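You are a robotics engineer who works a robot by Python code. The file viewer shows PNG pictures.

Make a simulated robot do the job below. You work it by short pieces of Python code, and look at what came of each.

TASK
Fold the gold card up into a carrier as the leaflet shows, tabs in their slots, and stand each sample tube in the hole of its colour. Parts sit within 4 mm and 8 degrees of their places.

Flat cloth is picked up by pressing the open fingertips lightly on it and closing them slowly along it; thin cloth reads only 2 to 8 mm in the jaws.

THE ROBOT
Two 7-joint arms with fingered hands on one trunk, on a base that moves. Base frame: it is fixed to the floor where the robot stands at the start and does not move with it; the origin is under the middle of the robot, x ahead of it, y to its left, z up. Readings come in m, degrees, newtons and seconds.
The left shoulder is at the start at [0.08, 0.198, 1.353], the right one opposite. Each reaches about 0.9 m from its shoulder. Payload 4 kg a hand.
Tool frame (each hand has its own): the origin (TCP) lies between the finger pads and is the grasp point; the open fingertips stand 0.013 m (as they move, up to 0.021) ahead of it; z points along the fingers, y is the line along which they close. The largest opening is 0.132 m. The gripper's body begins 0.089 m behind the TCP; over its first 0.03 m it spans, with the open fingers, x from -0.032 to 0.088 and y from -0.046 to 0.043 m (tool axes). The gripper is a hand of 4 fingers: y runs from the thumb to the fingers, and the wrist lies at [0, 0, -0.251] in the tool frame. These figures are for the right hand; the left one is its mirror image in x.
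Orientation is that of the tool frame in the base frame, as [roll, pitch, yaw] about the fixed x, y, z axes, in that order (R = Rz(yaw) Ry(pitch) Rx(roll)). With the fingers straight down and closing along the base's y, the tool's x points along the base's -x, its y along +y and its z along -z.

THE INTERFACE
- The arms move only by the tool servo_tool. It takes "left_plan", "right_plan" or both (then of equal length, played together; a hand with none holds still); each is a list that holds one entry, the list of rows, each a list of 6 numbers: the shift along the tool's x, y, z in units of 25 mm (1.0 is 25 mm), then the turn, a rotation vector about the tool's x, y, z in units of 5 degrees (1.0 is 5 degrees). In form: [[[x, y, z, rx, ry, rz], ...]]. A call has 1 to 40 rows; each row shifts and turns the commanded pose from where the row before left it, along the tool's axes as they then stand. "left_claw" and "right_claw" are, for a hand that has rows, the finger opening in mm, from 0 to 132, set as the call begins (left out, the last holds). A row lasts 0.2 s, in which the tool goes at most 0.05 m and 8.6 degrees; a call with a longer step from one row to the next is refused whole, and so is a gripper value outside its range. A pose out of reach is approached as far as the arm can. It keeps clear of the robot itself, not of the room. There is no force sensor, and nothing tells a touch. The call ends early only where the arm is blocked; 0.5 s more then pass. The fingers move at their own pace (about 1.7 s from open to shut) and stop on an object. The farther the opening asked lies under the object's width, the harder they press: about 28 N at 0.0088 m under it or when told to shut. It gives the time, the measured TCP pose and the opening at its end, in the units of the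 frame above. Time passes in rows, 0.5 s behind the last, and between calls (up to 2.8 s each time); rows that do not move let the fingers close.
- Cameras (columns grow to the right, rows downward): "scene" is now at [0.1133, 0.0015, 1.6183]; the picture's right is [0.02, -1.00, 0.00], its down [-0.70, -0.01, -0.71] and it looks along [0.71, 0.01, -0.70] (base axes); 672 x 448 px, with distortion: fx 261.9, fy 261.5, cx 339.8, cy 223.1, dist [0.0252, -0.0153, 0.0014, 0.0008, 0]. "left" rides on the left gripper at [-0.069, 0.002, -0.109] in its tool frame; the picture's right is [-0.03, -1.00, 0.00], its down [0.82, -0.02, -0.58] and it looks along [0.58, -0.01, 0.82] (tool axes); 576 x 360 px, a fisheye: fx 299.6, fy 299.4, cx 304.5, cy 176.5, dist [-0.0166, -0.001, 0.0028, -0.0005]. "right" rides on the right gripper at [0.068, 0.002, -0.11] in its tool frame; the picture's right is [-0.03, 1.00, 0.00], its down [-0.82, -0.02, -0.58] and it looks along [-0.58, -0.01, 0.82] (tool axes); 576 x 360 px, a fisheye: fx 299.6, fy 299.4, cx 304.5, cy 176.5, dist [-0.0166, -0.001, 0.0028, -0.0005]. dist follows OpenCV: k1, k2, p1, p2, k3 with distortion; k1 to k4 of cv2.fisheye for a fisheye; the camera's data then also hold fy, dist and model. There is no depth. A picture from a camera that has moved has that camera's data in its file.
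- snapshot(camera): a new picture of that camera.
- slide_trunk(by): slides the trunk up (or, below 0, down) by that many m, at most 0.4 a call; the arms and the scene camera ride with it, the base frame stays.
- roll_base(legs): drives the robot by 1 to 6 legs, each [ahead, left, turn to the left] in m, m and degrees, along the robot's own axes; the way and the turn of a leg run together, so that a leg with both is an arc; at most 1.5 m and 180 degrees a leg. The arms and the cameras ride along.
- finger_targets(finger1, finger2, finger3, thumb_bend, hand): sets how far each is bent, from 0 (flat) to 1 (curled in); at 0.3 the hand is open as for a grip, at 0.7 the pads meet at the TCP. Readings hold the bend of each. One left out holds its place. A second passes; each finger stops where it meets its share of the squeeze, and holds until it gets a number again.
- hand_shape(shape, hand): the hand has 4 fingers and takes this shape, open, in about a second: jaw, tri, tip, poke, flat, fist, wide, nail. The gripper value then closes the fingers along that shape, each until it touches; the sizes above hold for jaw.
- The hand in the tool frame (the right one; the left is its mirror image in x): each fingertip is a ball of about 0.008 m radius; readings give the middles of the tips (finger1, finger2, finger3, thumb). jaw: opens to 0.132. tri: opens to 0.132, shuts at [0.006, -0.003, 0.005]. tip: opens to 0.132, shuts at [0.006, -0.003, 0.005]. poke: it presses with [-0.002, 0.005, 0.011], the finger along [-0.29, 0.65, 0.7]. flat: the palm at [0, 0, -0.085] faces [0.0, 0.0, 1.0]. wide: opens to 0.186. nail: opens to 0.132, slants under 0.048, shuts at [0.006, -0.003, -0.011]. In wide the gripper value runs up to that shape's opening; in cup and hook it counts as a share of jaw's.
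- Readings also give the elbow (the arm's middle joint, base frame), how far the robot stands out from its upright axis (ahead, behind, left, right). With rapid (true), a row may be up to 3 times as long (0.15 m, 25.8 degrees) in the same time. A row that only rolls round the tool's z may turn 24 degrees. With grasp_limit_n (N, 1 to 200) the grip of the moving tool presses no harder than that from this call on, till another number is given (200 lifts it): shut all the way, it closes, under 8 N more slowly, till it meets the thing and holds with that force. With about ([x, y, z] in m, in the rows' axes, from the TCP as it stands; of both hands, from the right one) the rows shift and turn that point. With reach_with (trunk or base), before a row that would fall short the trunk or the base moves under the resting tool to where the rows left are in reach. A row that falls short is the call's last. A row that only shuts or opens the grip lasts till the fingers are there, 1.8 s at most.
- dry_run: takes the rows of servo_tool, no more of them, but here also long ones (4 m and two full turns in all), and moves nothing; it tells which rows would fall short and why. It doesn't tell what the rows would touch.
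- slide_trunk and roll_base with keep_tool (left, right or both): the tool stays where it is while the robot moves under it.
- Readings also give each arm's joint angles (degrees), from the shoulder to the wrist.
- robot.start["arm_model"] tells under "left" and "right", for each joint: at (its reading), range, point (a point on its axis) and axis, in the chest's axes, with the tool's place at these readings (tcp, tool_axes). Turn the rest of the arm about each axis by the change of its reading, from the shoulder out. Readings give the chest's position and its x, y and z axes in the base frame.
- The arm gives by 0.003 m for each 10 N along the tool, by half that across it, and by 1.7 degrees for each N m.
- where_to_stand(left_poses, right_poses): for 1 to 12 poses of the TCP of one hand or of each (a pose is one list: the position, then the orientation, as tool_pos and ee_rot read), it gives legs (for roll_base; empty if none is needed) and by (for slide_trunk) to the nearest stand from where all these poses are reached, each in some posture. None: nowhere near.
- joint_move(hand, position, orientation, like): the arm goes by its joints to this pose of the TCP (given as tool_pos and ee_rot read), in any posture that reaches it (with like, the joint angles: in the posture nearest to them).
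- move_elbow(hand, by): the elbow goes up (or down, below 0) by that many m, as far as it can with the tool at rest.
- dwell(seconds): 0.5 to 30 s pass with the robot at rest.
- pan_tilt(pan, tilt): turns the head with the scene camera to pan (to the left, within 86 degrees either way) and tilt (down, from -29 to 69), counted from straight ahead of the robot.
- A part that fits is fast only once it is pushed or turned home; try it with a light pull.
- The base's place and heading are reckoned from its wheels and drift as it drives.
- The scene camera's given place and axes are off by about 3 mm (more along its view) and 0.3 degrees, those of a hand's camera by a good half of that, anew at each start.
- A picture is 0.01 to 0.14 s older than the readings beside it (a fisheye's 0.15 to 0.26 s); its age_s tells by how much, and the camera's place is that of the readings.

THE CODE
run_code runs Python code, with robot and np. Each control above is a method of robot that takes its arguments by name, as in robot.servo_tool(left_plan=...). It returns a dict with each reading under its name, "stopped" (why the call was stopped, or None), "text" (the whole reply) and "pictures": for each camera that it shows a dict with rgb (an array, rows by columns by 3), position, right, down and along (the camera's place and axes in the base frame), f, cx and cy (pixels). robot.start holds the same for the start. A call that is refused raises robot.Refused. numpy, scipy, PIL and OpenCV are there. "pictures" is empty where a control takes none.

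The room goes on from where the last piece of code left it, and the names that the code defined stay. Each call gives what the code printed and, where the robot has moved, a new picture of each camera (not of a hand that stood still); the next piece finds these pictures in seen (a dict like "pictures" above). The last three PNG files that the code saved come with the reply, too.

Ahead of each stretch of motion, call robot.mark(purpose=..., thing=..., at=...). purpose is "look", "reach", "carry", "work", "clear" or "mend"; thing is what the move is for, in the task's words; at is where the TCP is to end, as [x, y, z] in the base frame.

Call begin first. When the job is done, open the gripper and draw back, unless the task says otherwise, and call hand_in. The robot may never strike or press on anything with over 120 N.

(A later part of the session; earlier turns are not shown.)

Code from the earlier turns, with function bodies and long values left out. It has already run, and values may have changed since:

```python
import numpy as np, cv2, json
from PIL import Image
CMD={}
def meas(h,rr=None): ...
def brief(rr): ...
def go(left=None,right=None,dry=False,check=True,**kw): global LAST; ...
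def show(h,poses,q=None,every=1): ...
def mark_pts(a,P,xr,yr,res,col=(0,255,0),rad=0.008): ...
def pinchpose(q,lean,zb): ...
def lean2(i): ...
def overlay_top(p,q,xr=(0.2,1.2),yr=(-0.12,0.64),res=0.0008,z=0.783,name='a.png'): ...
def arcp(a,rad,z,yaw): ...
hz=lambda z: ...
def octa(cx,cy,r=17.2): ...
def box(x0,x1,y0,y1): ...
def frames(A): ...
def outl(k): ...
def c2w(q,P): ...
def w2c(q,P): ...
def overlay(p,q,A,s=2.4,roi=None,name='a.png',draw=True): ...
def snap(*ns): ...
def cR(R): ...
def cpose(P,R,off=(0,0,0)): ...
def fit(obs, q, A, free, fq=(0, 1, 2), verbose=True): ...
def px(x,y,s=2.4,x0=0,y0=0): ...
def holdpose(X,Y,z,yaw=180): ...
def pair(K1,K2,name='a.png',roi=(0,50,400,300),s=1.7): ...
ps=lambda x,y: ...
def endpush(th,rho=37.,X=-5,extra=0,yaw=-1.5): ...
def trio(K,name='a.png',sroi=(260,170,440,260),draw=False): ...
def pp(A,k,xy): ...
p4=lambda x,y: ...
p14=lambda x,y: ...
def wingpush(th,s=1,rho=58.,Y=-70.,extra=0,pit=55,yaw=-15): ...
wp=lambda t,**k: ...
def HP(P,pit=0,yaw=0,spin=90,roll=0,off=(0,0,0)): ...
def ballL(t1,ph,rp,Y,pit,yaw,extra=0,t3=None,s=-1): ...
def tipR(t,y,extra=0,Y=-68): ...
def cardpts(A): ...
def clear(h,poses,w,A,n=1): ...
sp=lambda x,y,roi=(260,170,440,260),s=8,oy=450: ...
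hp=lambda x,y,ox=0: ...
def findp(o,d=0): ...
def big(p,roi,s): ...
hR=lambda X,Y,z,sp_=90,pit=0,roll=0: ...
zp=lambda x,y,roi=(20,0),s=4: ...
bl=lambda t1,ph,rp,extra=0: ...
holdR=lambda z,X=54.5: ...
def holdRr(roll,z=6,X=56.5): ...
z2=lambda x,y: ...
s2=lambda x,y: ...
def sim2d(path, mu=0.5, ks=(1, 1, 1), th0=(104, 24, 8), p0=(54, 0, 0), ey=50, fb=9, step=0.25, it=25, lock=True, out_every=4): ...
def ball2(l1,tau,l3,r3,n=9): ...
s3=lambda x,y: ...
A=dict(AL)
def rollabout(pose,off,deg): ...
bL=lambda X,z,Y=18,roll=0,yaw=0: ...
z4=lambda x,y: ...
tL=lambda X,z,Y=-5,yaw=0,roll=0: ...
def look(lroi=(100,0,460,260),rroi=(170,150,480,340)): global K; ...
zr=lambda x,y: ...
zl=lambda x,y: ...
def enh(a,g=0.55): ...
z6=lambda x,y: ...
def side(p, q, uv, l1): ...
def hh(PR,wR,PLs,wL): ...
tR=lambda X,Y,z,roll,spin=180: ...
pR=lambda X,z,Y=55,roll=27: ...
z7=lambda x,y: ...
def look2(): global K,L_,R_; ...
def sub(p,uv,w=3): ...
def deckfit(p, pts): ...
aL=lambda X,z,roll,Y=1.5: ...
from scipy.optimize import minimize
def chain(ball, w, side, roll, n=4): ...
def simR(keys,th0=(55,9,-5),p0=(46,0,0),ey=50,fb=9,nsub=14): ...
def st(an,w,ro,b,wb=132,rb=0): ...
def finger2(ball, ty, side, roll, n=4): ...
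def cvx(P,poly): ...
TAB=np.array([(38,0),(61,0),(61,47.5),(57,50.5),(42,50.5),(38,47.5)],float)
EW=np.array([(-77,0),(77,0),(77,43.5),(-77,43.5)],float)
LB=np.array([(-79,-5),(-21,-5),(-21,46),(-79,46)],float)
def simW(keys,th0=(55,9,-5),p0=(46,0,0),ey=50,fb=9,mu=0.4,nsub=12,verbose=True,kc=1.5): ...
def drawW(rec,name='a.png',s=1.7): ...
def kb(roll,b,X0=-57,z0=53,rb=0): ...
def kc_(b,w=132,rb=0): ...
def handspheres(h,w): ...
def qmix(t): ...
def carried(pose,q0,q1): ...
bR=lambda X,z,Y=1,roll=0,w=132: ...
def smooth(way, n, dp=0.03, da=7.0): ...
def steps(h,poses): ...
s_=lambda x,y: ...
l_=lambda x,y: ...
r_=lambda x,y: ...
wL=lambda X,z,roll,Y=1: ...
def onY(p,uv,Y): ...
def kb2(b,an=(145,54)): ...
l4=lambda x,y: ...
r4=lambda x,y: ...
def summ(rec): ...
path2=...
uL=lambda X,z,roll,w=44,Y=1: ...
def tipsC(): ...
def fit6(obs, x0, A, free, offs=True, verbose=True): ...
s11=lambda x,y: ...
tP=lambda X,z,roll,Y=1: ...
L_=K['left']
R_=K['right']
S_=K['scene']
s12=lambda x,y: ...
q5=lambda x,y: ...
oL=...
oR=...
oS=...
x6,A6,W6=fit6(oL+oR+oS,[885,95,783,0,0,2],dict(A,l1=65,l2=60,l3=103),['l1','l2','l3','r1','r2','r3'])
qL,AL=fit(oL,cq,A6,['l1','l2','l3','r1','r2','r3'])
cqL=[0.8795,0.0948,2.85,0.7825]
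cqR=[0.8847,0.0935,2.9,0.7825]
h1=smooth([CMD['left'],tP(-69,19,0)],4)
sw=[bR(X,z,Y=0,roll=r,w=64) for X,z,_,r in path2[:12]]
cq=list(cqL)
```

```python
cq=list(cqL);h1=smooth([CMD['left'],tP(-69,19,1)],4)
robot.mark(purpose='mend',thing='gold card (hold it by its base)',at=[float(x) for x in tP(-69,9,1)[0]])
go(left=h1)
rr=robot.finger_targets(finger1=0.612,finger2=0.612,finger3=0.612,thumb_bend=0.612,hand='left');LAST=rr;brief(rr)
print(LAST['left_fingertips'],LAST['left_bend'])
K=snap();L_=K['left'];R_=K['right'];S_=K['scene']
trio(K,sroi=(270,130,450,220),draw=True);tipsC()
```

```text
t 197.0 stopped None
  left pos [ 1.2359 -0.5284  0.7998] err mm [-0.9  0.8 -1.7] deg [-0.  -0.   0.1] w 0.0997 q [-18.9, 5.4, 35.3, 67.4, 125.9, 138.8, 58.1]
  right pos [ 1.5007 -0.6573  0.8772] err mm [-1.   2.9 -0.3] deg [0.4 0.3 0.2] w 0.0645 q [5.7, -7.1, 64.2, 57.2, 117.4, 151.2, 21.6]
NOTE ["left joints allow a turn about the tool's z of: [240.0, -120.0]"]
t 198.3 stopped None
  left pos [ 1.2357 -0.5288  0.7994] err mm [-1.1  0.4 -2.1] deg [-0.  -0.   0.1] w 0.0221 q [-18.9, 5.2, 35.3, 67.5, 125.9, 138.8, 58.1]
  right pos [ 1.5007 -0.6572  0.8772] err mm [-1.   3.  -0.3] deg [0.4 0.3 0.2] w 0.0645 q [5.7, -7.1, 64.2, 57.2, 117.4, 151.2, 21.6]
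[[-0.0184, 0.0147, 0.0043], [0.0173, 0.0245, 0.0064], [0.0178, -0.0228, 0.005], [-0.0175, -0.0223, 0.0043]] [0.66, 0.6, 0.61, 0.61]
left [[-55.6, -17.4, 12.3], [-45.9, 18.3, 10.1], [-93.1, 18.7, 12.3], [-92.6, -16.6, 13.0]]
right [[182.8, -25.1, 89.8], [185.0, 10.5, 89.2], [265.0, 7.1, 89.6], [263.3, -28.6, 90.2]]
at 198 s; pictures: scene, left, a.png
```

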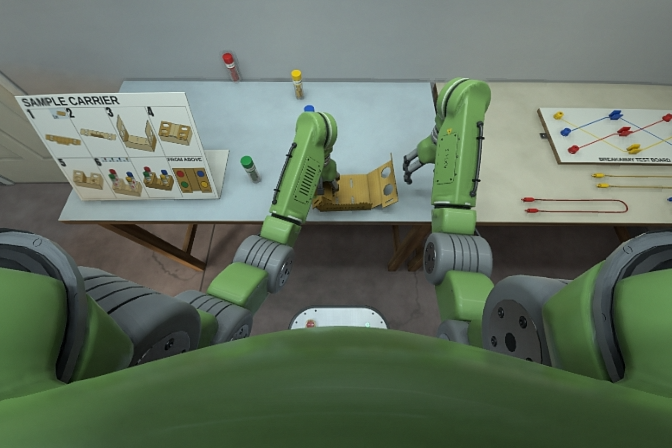

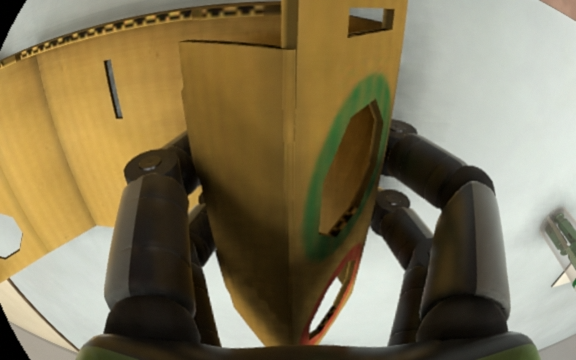

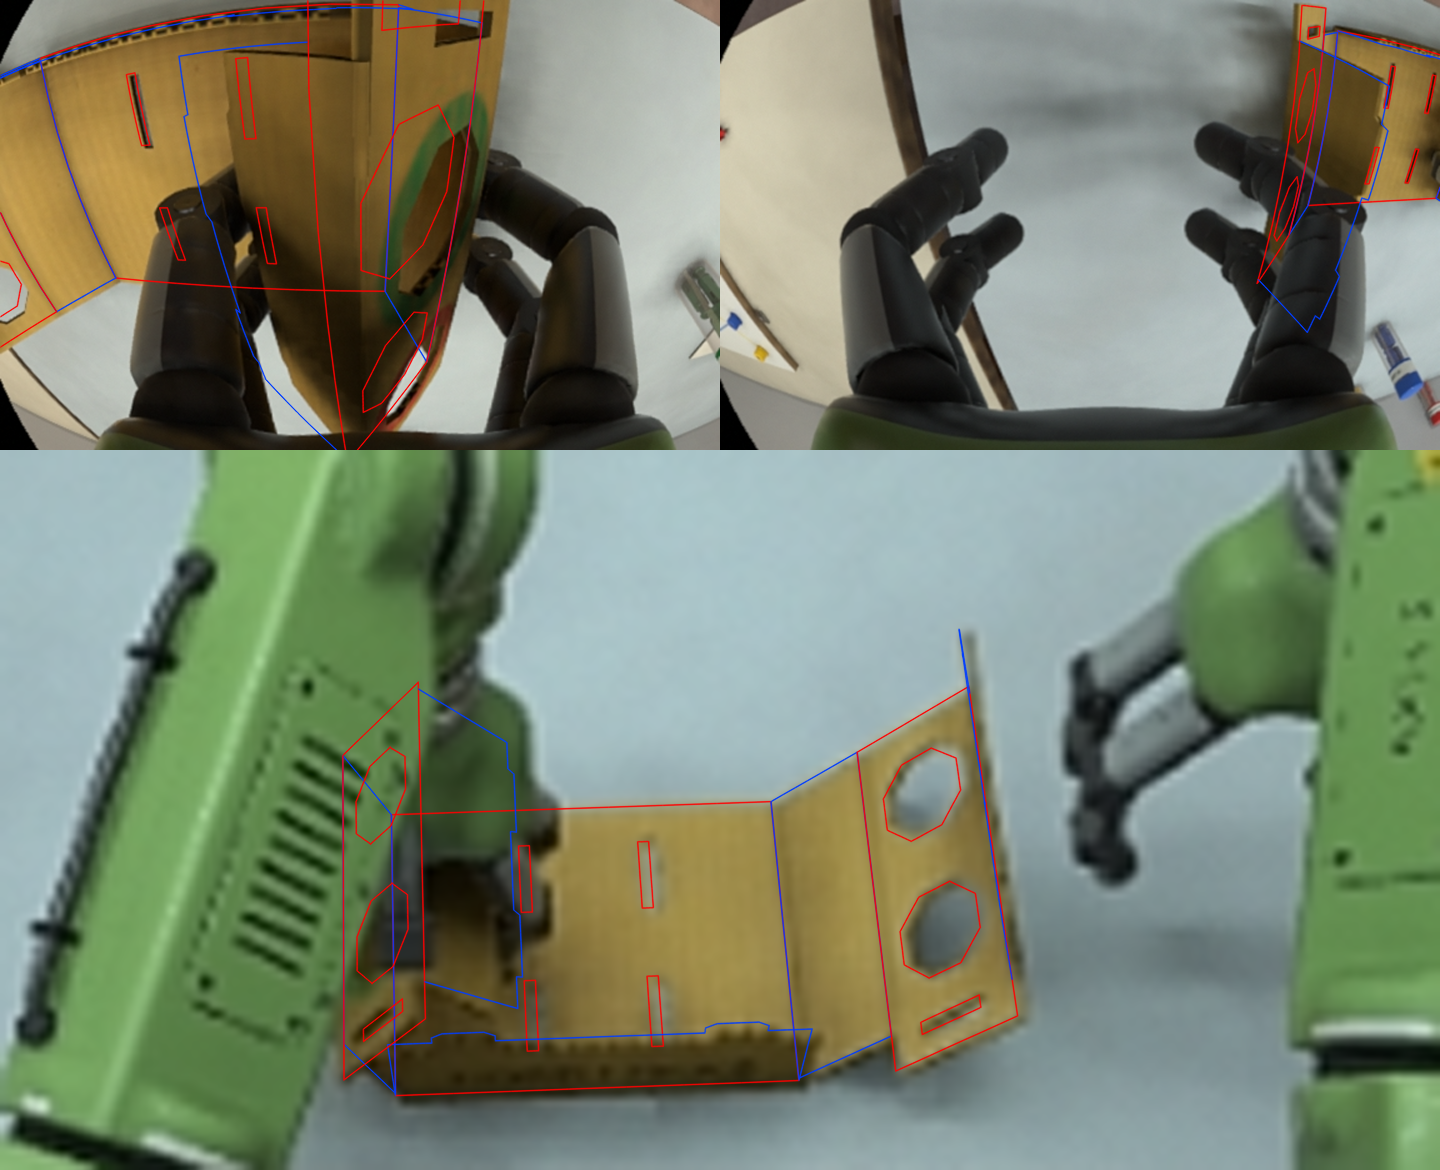

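```python
cq=list(cqL);hL=[tP(-69,15,1),tP(-69,12,1),tP(-69,10.5,1)]
cq=list(cqR)
way=[CMD['right']]+[bR(X,z,Y=0,roll=r,w=64) for X,z,r in((160,94,0),(141,104,0),(110,115,0),(80,118,1),(50,115,3),(29,105,5),(18,91,7),(13,77,8))]
e1=[CMD['right']]+smooth(way,15);steps('right',e1)
robot.mark(purpose='work',thing='gold card (right wall up, right deck over)',at=[float(x) for x in e1[-1][0]])
go(left=hL,right=e1)
K=snap();L_=K['left'];R_=K['right'];S_=K['scene'];A.update(r1=85,r2=55,r3=62,l1=55,l2=57,l3=105)
trio(K,sroi=(270,130,450,220),draw=True);tipsC()
Image.fromarray(enh(big(R_,(0,0,576,360),2.8),.8)).save('b.png')
```

```text
right mm [0, 8, 14, 13, 14, 14, 14, 14, 14, 14, 14, 14, 14, 14, 14, 7] deg [0.0, 0.9, 1.7, 0.3, 0.0, 0.0, 0.0, 0.4, 0.5, 0.8, 0.9, 1.1, 1.2, 1.5, 1.1, 0.5]
t 202.1 stopped None
  left pos [ 1.2363 -0.5289  0.7972] err mm [-0.5  0.3  4.2] deg [-0.  -0.5 -0.1] w 0.0237 q [-18.7, 7.3, 30.0, 69.9, 128.1, 136.3, 59.8]
  right pos [ 1.3501 -0.5818  0.8615] err mm [-2.2  1.4  2.6] deg [0.3 0.4 0.2] w 0.0646 q [-11.6, -2.9, 55.8, 58.6, 133.8, 141.6, 46.9]
NOTE ["left joints allow a turn about the tool's z of: [240.0, -120.0]", "right joints allow a turn about the tool's z of: [140.0, -230.0]"]
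left [[-57.4, -15.2, 9.4], [-51.6, 21.6, 9.5], [-97.5, 20.6, 10.0], [-97.1, -14.7, 10.5]]
right [[10.1, -17.8, 79.9], [10.8, 18.1, 81.3], [89.6, 18.6, 68.3], [89.8, -17.2, 68.9]]
at 202 s; pictures: scene, right, left, a.png, b.png
```

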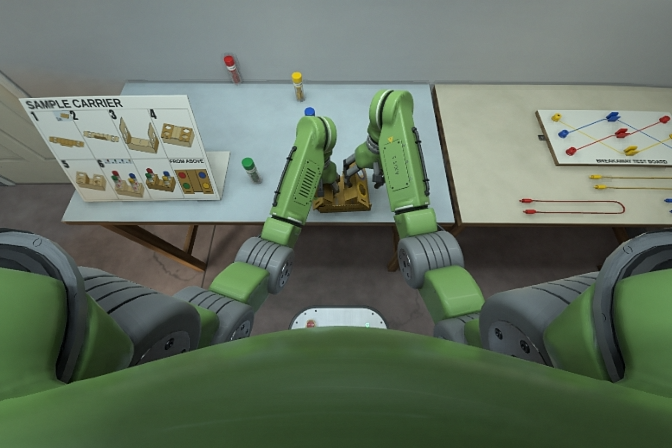

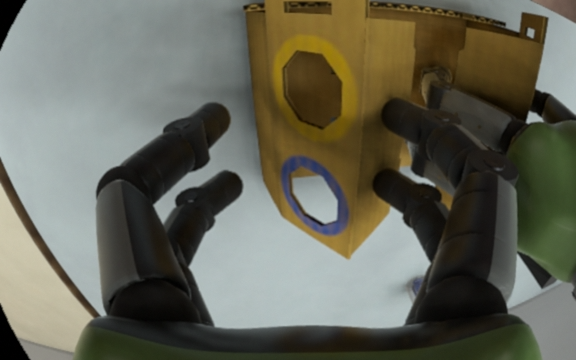

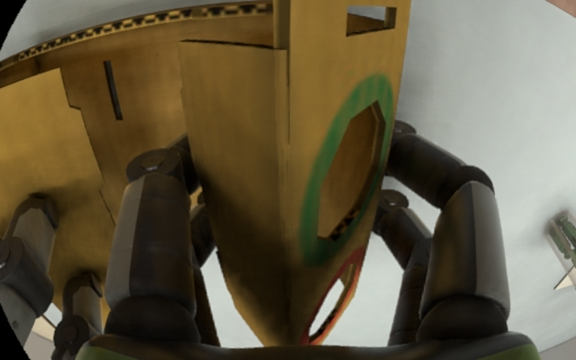

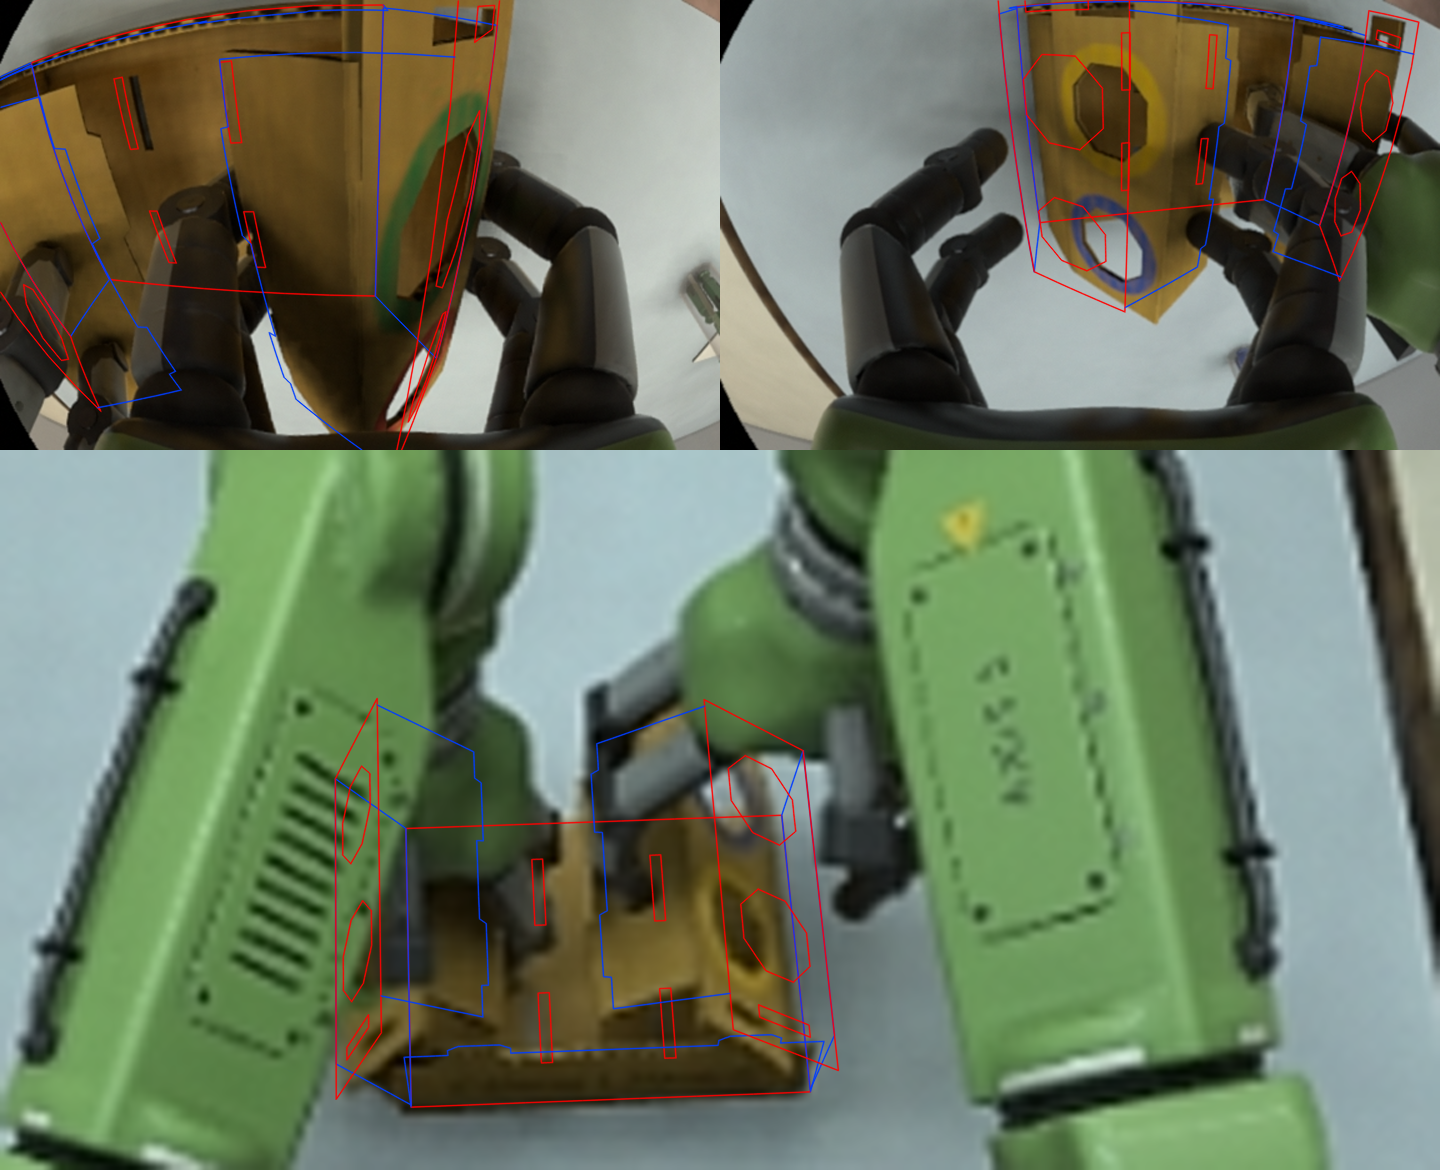

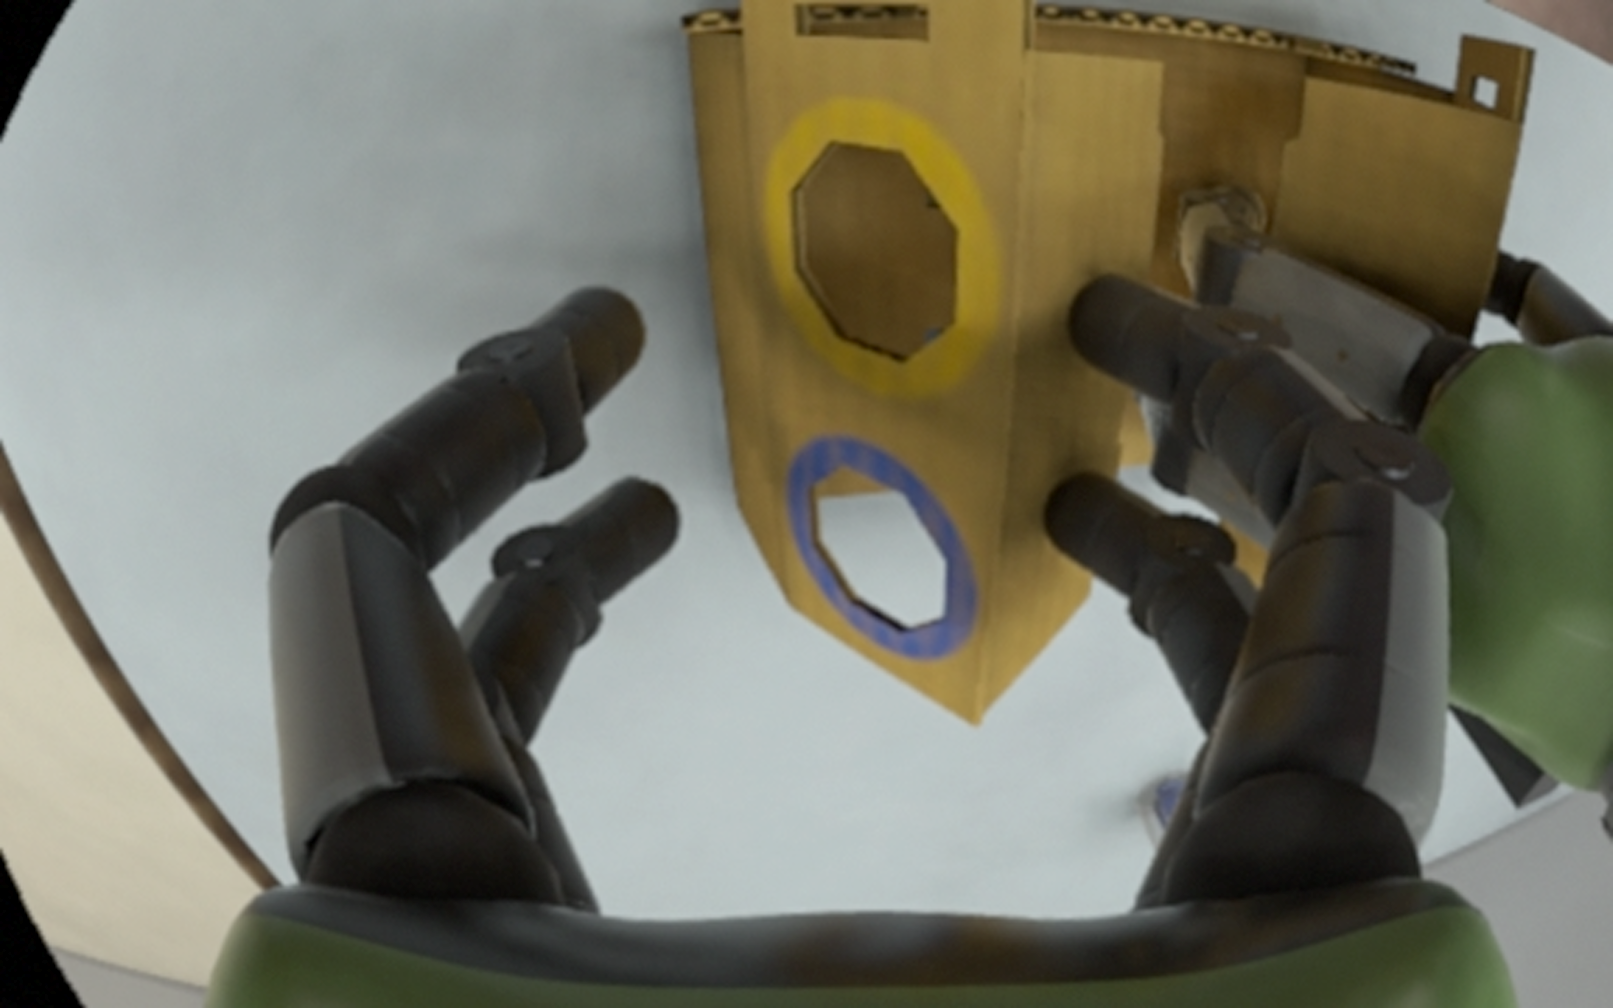

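```python
oR=[(R_,'r2',(26.7-7.1,-28.5-17.2,-1.2),l_(833,141)),(R_,'r2',(26.7+7.1,-28.5-17.2,-1.2),l_(902,150)),(R_,'r2',(26.7+17.2,-28.5-7.1,-1.2),l_(958,232)),(R_,'r2',(26.7+17.2,-28.5+7.1,-1.2),l_(956,322)),(R_,'r2',(26.7+7.1,-28.5+17.2,-1.2),l_(904,362)),(R_,'r2',(26.7-17.2,-28.5-7.1,-1.2),l_(792,193)),(R_,'r2',(26.7-17.2,-28.5+7.1,-1.2),l_(793,277)),(R_,'r2',(54.7,63.5,-1.2),l_(980,726)),(R_,'r2',(-0.5,63.5,-1.2),l_(790,603)),(R_,'r3',(43.5,-58,-1.2),l_(1162,63)),(R_,'r3',(43.5,-45,-1.2),l_(1160,130)),(R_,'r3',(43.5,57,-1.2),l_(1088,597)),(R_,'r1',(0,63.5,-1.2),l_(738,503)),(R_,'e',(43,77,0),l_(683,24)),(R_,'e',(43,-77,0),l_(1416,67)),(R_,'r2',(13.5,-62.3,-1.2),l_(796,35)),(R_,'r2',(39.5,-62.3,-1.2),l_(929,41))]
qR,AR=fit(oR,cqR,dict(A,r1=100,r2=35,r3=70),['r1','r2','r3'],fq=(0,1,2))
for k,xy in(('r1',(44.3,0)),('r2',(53.7,0)),('r3',(46.5,0))): print(k,pp(AR,k,xy).round(1))
T,R=meas('right');print(w2c(qR,T+np.array(LAST['right_fingertips'])@R.T).round(1))
overlay(R_,qR,AR,s=2.8)
Image.fromarray(enh(big(S_,(300,160,390,220),15),.8)).save('b.png')
```

```text
[0.8779 0.0953 3.5787 0.7825] {'e': 89.0, 'r1': 103.9, 'r2': 24.0, 'r3': 91.2, 'l1': 55.0, 'l2': 57.0, 'l3': 105.0} res [[-0.7, -0.5], [-0.5, 0.0], [-0.7, -1.4], [-0.6, -1.1], [-0.4, -0.8], [-0.5, -0.6], [1.0, -2.7], [-0.3, 0.1], [0.8, 1.0], [0.1, 1.7], [-1.0, 3.5], [2.2, -2.6], [0.7, 0.9], [0.5, 2.6], [-1.1, 1.0], [1.0, 0.5], [0.6, 0.0]]
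r1 [[66.3  0.  43. ]]
r2 [[33.3  0.  85.3]]
r3 [[-2.8  0.  56. ]]
[[ 16.6 -20.1  79.9]
 [ 17.7  15.7  81.3]
 [ 96.5  15.2  68.3]
 [ 96.3 -20.6  68.9]]
at 202 s; pictures: a.png, b.png
```

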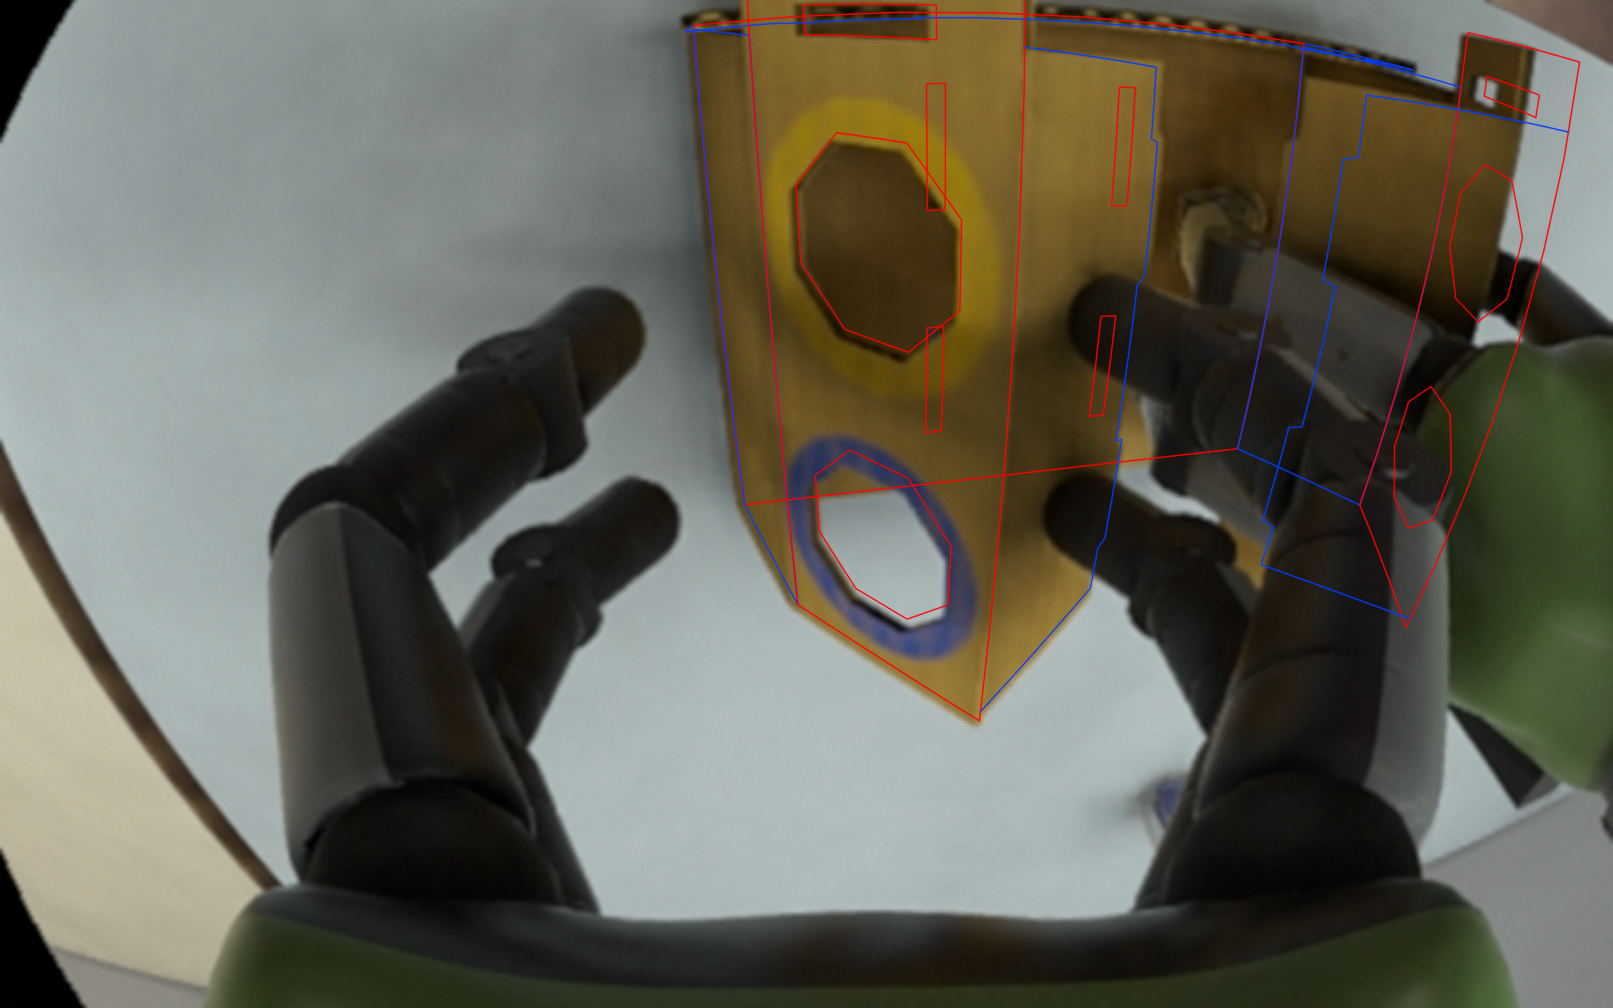

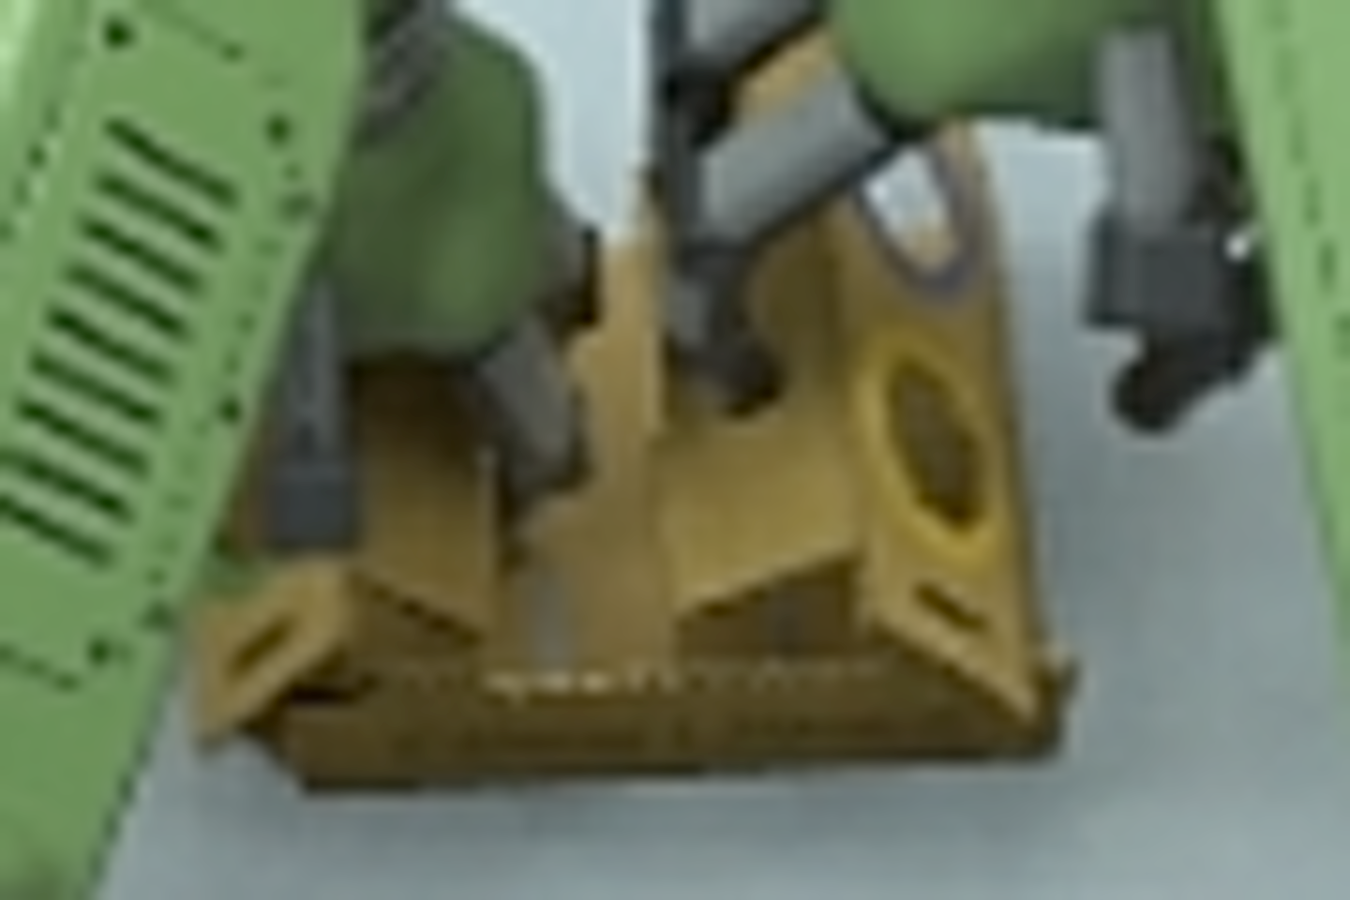

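```python
def simV(keys,st0,G=3.0,mu=0.4,fb=3,nsub=12,kc=3.0,cv=2.6,LBon=False,table=False):
    th,p,tm=[np.array(a,float) for a in st0];Ls=np.array([44.3,53.7,46.5]);rec=[]
    sl=np.r_[np.linspace(2,13.5,9),np.linspace(39.5,53.7,10)]
    def geo(x):
        a=np.radians(np.cumsum(x));d=np.c_[np.cos(a),np.sin(a)];return d,np.vstack([[77,0],[77,0]+np.cumsum(d*Ls[:,None],0)])
    def gaps(x,S):
        d,O=geo(x);r=S[:,None,:2]-O[None,:3];s=np.clip((r*d).sum(2),0,Ls);v=r-s[...,None]*d;dist=np.linalg.norm(v,axis=2)
        return dist-S[:,2:3]-1.2,s,v/dist[...,None]
    def stat(x):
        d,O=geo(x);P=O[1]+sl[:,None]*d[1]+1.2*np.array([-d[1,1],d[1,0]]);Q=O[2]+np.linspace(30,46.5,6)[:,None]*d[2]
        tip=O[3];zb=max(tip[1]-1.5,min(1.2-abs(tip[0]-24),3)) if tip[0]<77 else tip[1]
        return np.array([cvx(P,TAB).min(),cvx(P,EW).min(),cvx(Q,LB).min() if LBon else 9,zb,O[1,1],O[2,1]])
    Sp=keys[0]
    for (S0,S1) in zip(keys[:-1],keys[1:]):
        for t in np.linspace(0,1,nsub+1)[1:]:
            S=S0+(S1-S0)*t;t0=th.copy();g,s,nv=gaps(t0,Sp);d0,O0=geo(t0);fr=[]
            gg=1+(G-1)*np.clip((90-tm)/62,0,1)
            for i in np.where(g.min(1)<0)[0]:
                k=g[i].argmin();fr.append((i,k,s[i,k],np.array([-nv[i,k,1],nv[i,k,0]]),-2*kc*g[i,k],O0[k]+s[i,k]*d0[k]))
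            def E(x):
                dd=abs(x-p);e=gg*(.065*x*x+.87*np.where(dd<29.3,.5*dd**2,29.3*dd-.5*29.3**2))+fb*np.sqrt((x-t0)**2+.002)+.1*(x-t0)**2
                e=np.radians(e.sum())+kc*(np.minimum(gaps(x,S)[0].min(1),0)**2).sum()+6*(np.minimum(stat(x),0)**2).sum()
                if fr:
                    d,O=geo(x)
                    for i,k,ss,tt,N,P0 in fr: e+=mu*N*np.sqrt((((O[k]+ss*d[k]-P0)-(S[i,:2]-Sp[i,:2]))@tt)**2+.001)
                return e
            th=minimize(E,th,method='BFGS',options=dict(gtol=1e-3,maxiter=60)).x;p=np.clip(p,th-29.3,th+29.3);tm=np.maximum(tm,th);Sp=S
        g,s,nv=gaps(th,S);d,O=geo(th)
        rec.append((S,O,th.copy(),[(int(i),int(g[i].argmin()),int(s[i,g[i].argmin()]),round(-2*kc*cv*g[i].min().item(),1)) for i in np.where(g.min(1)<0)[0]]))
    return (th,p,tm),rec
def summ(rec):
    for S,O,th,c in rec: print('  b',S[0,:2].round(0),'th',th.round(0),'hinge',O[2].round(0),'tip',O[3].round(0),c)
done=[(160,94,0),(141,104,0),(111,116,0),(82,119,1),(53,117,3),(33,107,5),(22,94,7),(16,80.5,8)]
ST={}
for G,mu in((2,0.4),(3,0.4),(3,0.8),(4,0.6)):
    s1,rec=simV([kc_(b[:2],64,b[2]) for b in done],((47,1,58),(54,0,66.7),(97,5,96)),G=G,mu=mu);print(G,mu);summ(rec[2:]);ST[G,mu]=s1
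```

```text
2 0.4
  b [ 82. 119.] th [72.  8. 63.] hinge [99. 95.] tip [ 61. 123.] [(0, 2, 27, 0.7)]
  b [ 53. 117.] th [81. 12. 67.] hinge [81. 97.] tip [ 37. 113.] [(0, 2, 32, 1.0)]
  b [ 33. 107.] th [90. 15. 72.] hinge [63. 96.] tip [17. 99.] [(0, 2, 30, 1.4)]
  b [22. 94.] th [95. 20. 82.] hinge [51. 93.] tip [ 7. 80.] [(0, 2, 28, 2.5)]
  b [16. 80.] th [97. 27. 93.] hinge [41. 88.] tip [ 4. 60.] [(0, 2, 25, 4.0)]
3 0.4
  b [ 82. 119.] th [74.  6. 63.] hinge [98. 96.] tip [ 61. 123.] [(0, 2, 26, 0.8)]
  b [ 53. 117.] th [84.  9. 67.] hinge [79. 98.] tip [ 35. 114.] [(0, 2, 31, 1.0)]
  b [ 33. 107.] th [94. 10. 73.] hinge [61. 96.] tip [15. 99.] [(0, 2, 28, 1.6)]
  b [22. 94.] th [99. 13. 85.] hinge [49. 93.] tip [ 5. 79.] [(0, 2, 25, 3.1)]
  b [16. 80.] th [104.  18. 100.] hinge [38. 89.] tip [ 4. 58.] [(0, 2, 22, 5.0)]
3 0.8
  b [ 82. 119.] th [75.  6. 62.] hinge [97. 96.] tip [ 60. 124.] [(0, 2, 26, 0.6)]
  b [ 53. 117.] th [86.  8. 63.] hinge [76. 98.] tip [ 33. 115.] [(0, 2, 28, 0.7)]
  b [ 33. 107.] th [96. 10. 70.] hinge [58. 96.] tip [ 12. 100.] [(0, 2, 25, 1.5)]
  b [22. 94.] th [101.  13.  83.] hinge [46. 92.] tip [ 2. 78.] [(0, 2, 22, 3.3)]
  b [16. 80.] th [105.  20. 100.] hinge [35. 87.] tip [ 2. 54.] [(0, 2, 18, 6.1)]
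4 0.6
  b [ 82. 119.] th [76.  4. 63.] hinge [97. 96.] tip [ 60. 124.] [(0, 2, 26, 0.7)]
  b [ 53. 117.] th [87.  6. 64.] hinge [76. 98.] tip [ 33. 115.] [(0, 2, 28, 0.9)]
  b [ 33. 107.] th [97.  7. 71.] hinge [58. 96.] tip [ 12. 100.] [(0, 2, 25, 1.6)]
  b [22. 94.] th [103.  10.  85.] hinge [46. 93.] tip [ 2. 78.] [(0, 2, 22, 3.6)]
  b [16. 80.] th [105.  19. 101.] hinge [35. 87.] tip [ 2. 54.] [(0, 2, 18, 6.0)]
at 202 s; pictures: none, as the robot has not moved
```

```python
st1=((104,24,91),(74.7,0,66.7),(104,24,96))
b0=(16.6,82.6,8)
direct=[b0,(12,72,8),(11,62,8),(9,52,8),(7.5,44,8),(7.5,37,5)]
for G,mu in((2,0.4),(2.5,0.7),(3,0.4)):
    s1,rec=simV([kc_(b[:2],64,b[2]) for b in direct],st1,G=G,mu=mu);print('direct',G,mu);summ(rec)
retr=[b0,(28,95,8),(50,104,8),(75,107,8),(100,105,8),(75,107,8),(55,104,8),(38,93,8),(28,80,8),(23,68,8),(20,58,8),(18.5,51,8)]
for G,mu in((2,0.4),(2.5,0.7),(3,0.4)):
    s1,rec=simV([kc_(b[:2],64,b[2]) for b in retr],st1,G=G,mu=mu);print('retrace',G,mu);summ(rec)
```

```text
direct 2 0.4
  b [12. 72.] th [98. 46. 83.] hinge [28. 76.] tip [-4. 42.] [(0, 2, 13, 4.2)]
  b [11. 62.] th [93. 62. 77.] hinge [26. 67.] tip [-2. 30.] [(0, 2, 13, 3.1)]
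  b [ 9. 52.] th [91. 72. 75.] hinge [25. 60.] tip [-0. 21.] [(0, 2, 15, 2.5)]
  b [ 8. 44.] th [89. 77. 75.] hinge [26. 58.] tip [ 3. 17.] [(0, 2, 20, 2.2)]
  b [ 8. 37.] th [88. 82. 75.] hinge [26. 54.] tip [ 6. 12.] [(0, 2, 23, 2.1), (13, 0, 30, 0.1)]
direct 2.5 0.7
  b [12. 72.] th [100.  42.  90.] hinge [27. 77.] tip [-2. 40.] [(0, 2, 12, 5.8)]
  b [11. 62.] th [94. 61. 80.] hinge [26. 67.] tip [-1. 29.] [(0, 2, 12, 3.8)]
  b [ 9. 52.] th [93. 73. 74.] hinge [23. 58.] tip [-1. 18.] [(0, 2, 12, 2.7)]
  b [ 8. 44.] th [93. 79. 71.] hinge [22. 52.] tip [ 0. 10.] [(0, 2, 13, 2.1)]
  b [ 8. 37.] th [91. 84. 70.] hinge [23. 49.] tip [4. 6.] [(0, 2, 16, 1.9)]
direct 3 0.4
  b [12. 72.] th [104.  18. 108.] hinge [37. 88.] tip [ 7. 53.] [(0, 2, 28, 3.8)]
  b [11. 62.] th [85.  2. 76.] hinge [83. 98.] tip [ 39. 111.] [(13, 1, 7, 1.1)]
  b [ 9. 52.] th [87.  1. 75.] hinge [81. 98.] tip [ 37. 112.] [(13, 0, 41, 1.5)]
  b [ 8. 44.] th [89.  0. 75.] hinge [79. 98.] tip [ 34. 111.] [(13, 0, 33, 2.1)]
  b [ 8. 37.] th [88.  0. 74.] hinge [80. 98.] tip [ 36. 112.] [(13, 0, 30, 1.7)]
retrace 2 0.4
  b [28. 95.] th [97. 19. 82.] hinge [48. 92.] tip [ 4. 77.] [(0, 2, 17, 3.1)]
  b [ 50. 104.] th [85. 16. 84.] hinge [71. 97.] tip [24. 93.] [(0, 2, 20, 3.3)]
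  b [ 75. 107.] th [71. 14. 88.] hinge [96. 95.] tip [ 49. 101.] [(0, 2, 21, 3.8)]
  b [100. 105.] th [60.  9. 91.] hinge [119.  88.] tip [ 76. 105.] [(0, 2, 23, 3.5)]
  b [ 75. 107.] th [73. 11. 90.] hinge [95. 96.] tip [ 49. 101.] [(0, 2, 21, 3.5)]
  b [ 55. 104.] th [83. 15. 88.] hinge [75. 97.] tip [29. 92.] [(0, 2, 19, 3.6)]
  b [38. 93.] th [87. 28. 93.] hinge [57. 93.] tip [16. 71.] [(0, 2, 16, 6.1)]
  b [28. 80.] th [83. 50. 87.] hinge [45. 83.] tip [10. 53.] [(0, 2, 14, 4.5)]
  b [23. 68.] th [80. 68. 79.] hinge [39. 72.] tip [ 7. 38.] [(0, 2, 14, 3.3)]
  b [20. 58.] th [79. 79. 74.] hinge [35. 63.] tip [ 7. 26.] [(0, 2, 13, 2.5)]
  b [18. 51.] th [79. 85. 73.] hinge [34. 58.] tip [ 8. 19.] [(0, 2, 14, 2.2)]
retrace 2.5 0.7
  b [28. 95.] th [99. 16. 85.] hinge [48. 93.] tip [ 4. 77.] [(0, 2, 17, 3.5)]
  b [ 50. 104.] th [87. 13. 86.] hinge [71. 97.] tip [24. 92.] [(0, 2, 19, 3.5)]
  b [ 75. 107.] th [73. 11. 90.] hinge [96. 96.] tip [ 49. 101.] [(0, 2, 21, 3.9)]
  b [100. 105.] th [61.  7. 92.] hinge [119.  88.] tip [ 76. 104.] [(0, 2, 23, 3.4)]
  b [ 75. 107.] th [74.  9. 91.] hinge [96. 96.] tip [ 49. 101.] [(0, 2, 21, 3.6)]
  b [ 55. 104.] th [84. 12. 90.] hinge [75. 97.] tip [29. 92.] [(0, 2, 19, 3.9)]
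  b [38. 93.] th [90. 23. 99.] hinge [56. 94.] tip [16. 70.] [(0, 2, 15, 6.8)]
  b [28. 80.] th [ 88.  43. 101.] hinge [43. 85.] tip [14. 48.] [(0, 2, 13, 6.1)]
  b [23. 68.] th [83. 64. 89.] hinge [38. 74.] tip [11. 35.] [(0, 2, 12, 3.9)]
  b [20. 58.] th [81. 76. 83.] hinge [34. 64.] tip [11. 24.] [(0, 2, 12, 2.9)]
  b [18. 51.] th [81. 83. 80.] hinge [32. 58.] tip [12. 16.] [(0, 2, 12, 2.2)]
retrace 3 0.4
  b [28. 95.] th [100.  14.  87.] hinge [48. 93.] tip [ 4. 76.] [(0, 2, 17, 3.8)]
  b [ 50. 104.] th [88. 11. 88.] hinge [71. 97.] tip [25. 92.] [(0, 2, 19, 3.5)]
  b [ 75. 107.] th [74.  9. 91.] hinge [96. 96.] tip [ 49. 101.] [(0, 2, 21, 3.9)]
  b [100. 105.] th [61.  6. 93.] hinge [119.  88.] tip [ 76. 104.] [(0, 2, 23, 3.5)]
  b [ 75. 107.] th [75.  8. 92.] hinge [96. 96.] tip [ 49. 100.] [(0, 2, 21, 3.7)]
  b [ 55. 104.] th [85. 11. 92.] hinge [75. 98.] tip [29. 92.] [(0, 2, 19, 4.1)]
  b [38. 93.] th [ 93.  18. 103.] hinge [56. 94.] tip [17. 69.] [(0, 2, 15, 7.0)]
  b [28. 80.] th [ 92.  15. 114.] hinge [59. 96.] tip [24. 65.] [(0, 2, 33, 3.4)]
  b [23. 68.] th [74.  2. 81.] hinge [102.  95.] tip [ 59. 113.] [(13, 1, 17, 0.5)]
  b [20. 58.] th [75.  1. 80.] hinge [102.  95.] tip [ 59. 113.] [(13, 1, 6, 0.6)]
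  b [18. 51.] th [76.  2. 80.] hinge [99. 95.] tip [ 56. 113.] [(22, 2, 0, 0.8)]
at 202 s; pictures: none, as the robot has not moved
```

```python
for G,mu in((2.5,0.5),(3,0.6),(2.2,0.45)):
    for b in((8,74),(10,72),(12,71),(15,70)):
        s1,rec=simV([kc_(b0[:2],64,8),kc_(b,64,8)],st1,G=G,mu=mu,nsub=24);print(G,mu,end='');summ(rec)
```

```text
2.5 0.5  b [ 8. 74.] th [104.  29.  90.] hinge [30. 82.] tip [-4. 50.] [(0, 2, 21, 4.2)]
2.5 0.5  b [10. 72.] th [102.  40.  87.] hinge [26. 77.] tip [-5. 42.] [(0, 2, 14, 4.8)]
2.5 0.5  b [12. 71.] th [99. 44. 89.] hinge [27. 76.] tip [-2. 39.] [(0, 2, 13, 5.4)]
2.5 0.5  b [15. 70.] th [93. 52. 86.] hinge [30. 75.] tip [ 1. 39.] [(0, 2, 13, 4.7)]
3 0.6  b [ 8. 74.] th [104.  27.  92.] hinge [31. 83.] tip [-3. 51.] [(0, 2, 23, 4.2)]
3 0.6  b [10. 72.] th [103.  34.  94.] hinge [28. 80.] tip [-2. 44.] [(0, 2, 17, 5.4)]
3 0.6  b [12. 71.] th [102.  40.  96.] hinge [26. 77.] tip [ 1. 38.] [(0, 2, 12, 7.2)]
3 0.6  b [15. 70.] th [98. 45. 99.] hinge [29. 77.] tip [ 6. 36.] [(0, 2, 12, 6.4)]
2.2 0.45  b [ 8. 74.] th [103.  33.  86.] hinge [28. 80.] tip [-6. 49.] [(0, 2, 19, 3.8)]
2.2 0.45  b [10. 72.] th [102.  41.  86.] hinge [26. 76.] tip [-5. 42.] [(0, 2, 13, 4.8)]
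2.2 0.45  b [12. 71.] th [98. 46. 85.] hinge [28. 75.] tip [-3. 40.] [(0, 2, 13, 4.5)]
2.2 0.45  b [15. 70.] th [92. 54. 83.] hinge [31. 74.] tip [ 0. 40.] [(0, 2, 13, 4.1)]
at 202 s; pictures: none, as the robot has not moved
```

```python
cqR=list(qR);cq=list(cqR);A.update(r1=AR['r1'],r2=AR['r2'],r3=AR['r3'])
T,R=CMD['right'];bc=w2c(cq,T+R@np.array([0,0.040,0.005]));print('cmd ball',bc)
e2=[bR(bc[0]-4.2*t,bc[2]-11.5*t,Y=bc[1],roll=8,w=64) for t in(0.25,0.6,0.85,1)]
robot.mark(purpose='work',thing='gold card (right deck down)',at=[float(x) for x in e2[-1][0]])
go(right=e2)
def lookR(**kw):
    global K,L_,R_,S_
    K=snap();L_=K['left'];R_=K['right'];S_=K['scene'];A.update(kw);tipsC()
    overlay(R_,cq,A,s=2.8,name='b.png');Image.fromarray(enh(big(R_,(0,0,576,360),2.8),.8)).save('a.png');Image.fromarray(enh(big(S_,(300,160,390,220),15),.8)).save('c.png')
lookR(r1=99,r2=44,r3=89)
```

```text
cmd ball [19.7174 -2.4125 77.    ]
t 203.3 stopped None
  left pos [ 1.2362 -0.5289  0.7972] err mm [-0.6  0.3  4.2] deg [-0.  -0.5 -0.1] w 0.0237 q [-18.7, 7.3, 30.0, 69.9, 128.1, 136.3, 59.8]
  right pos [ 1.3452 -0.5797  0.8484] err mm [-3.5  1.4  1. ] deg [0.2 0.1 0.2] w 0.0647 q [-12.3, -2.0, 53.2, 58.9, 135.4, 139.0, 48.6]
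NOTE ["right joints allow a turn about the tool's z of: [140.0, -230.0]"]
left [[-51.0, -16.8, 9.4], [-44.8, 19.9, 9.5], [-90.7, 19.4, 10.0], [-90.7, -15.9, 10.5]]
right [[11.0, -20.8, 67.7], [11.8, 15.5, 65.8], [91.0, 15.7, 55.4], [91.3, -20.1, 56.0]]
at 203 s; pictures: scene, right, b.png, a.png, c.png
```

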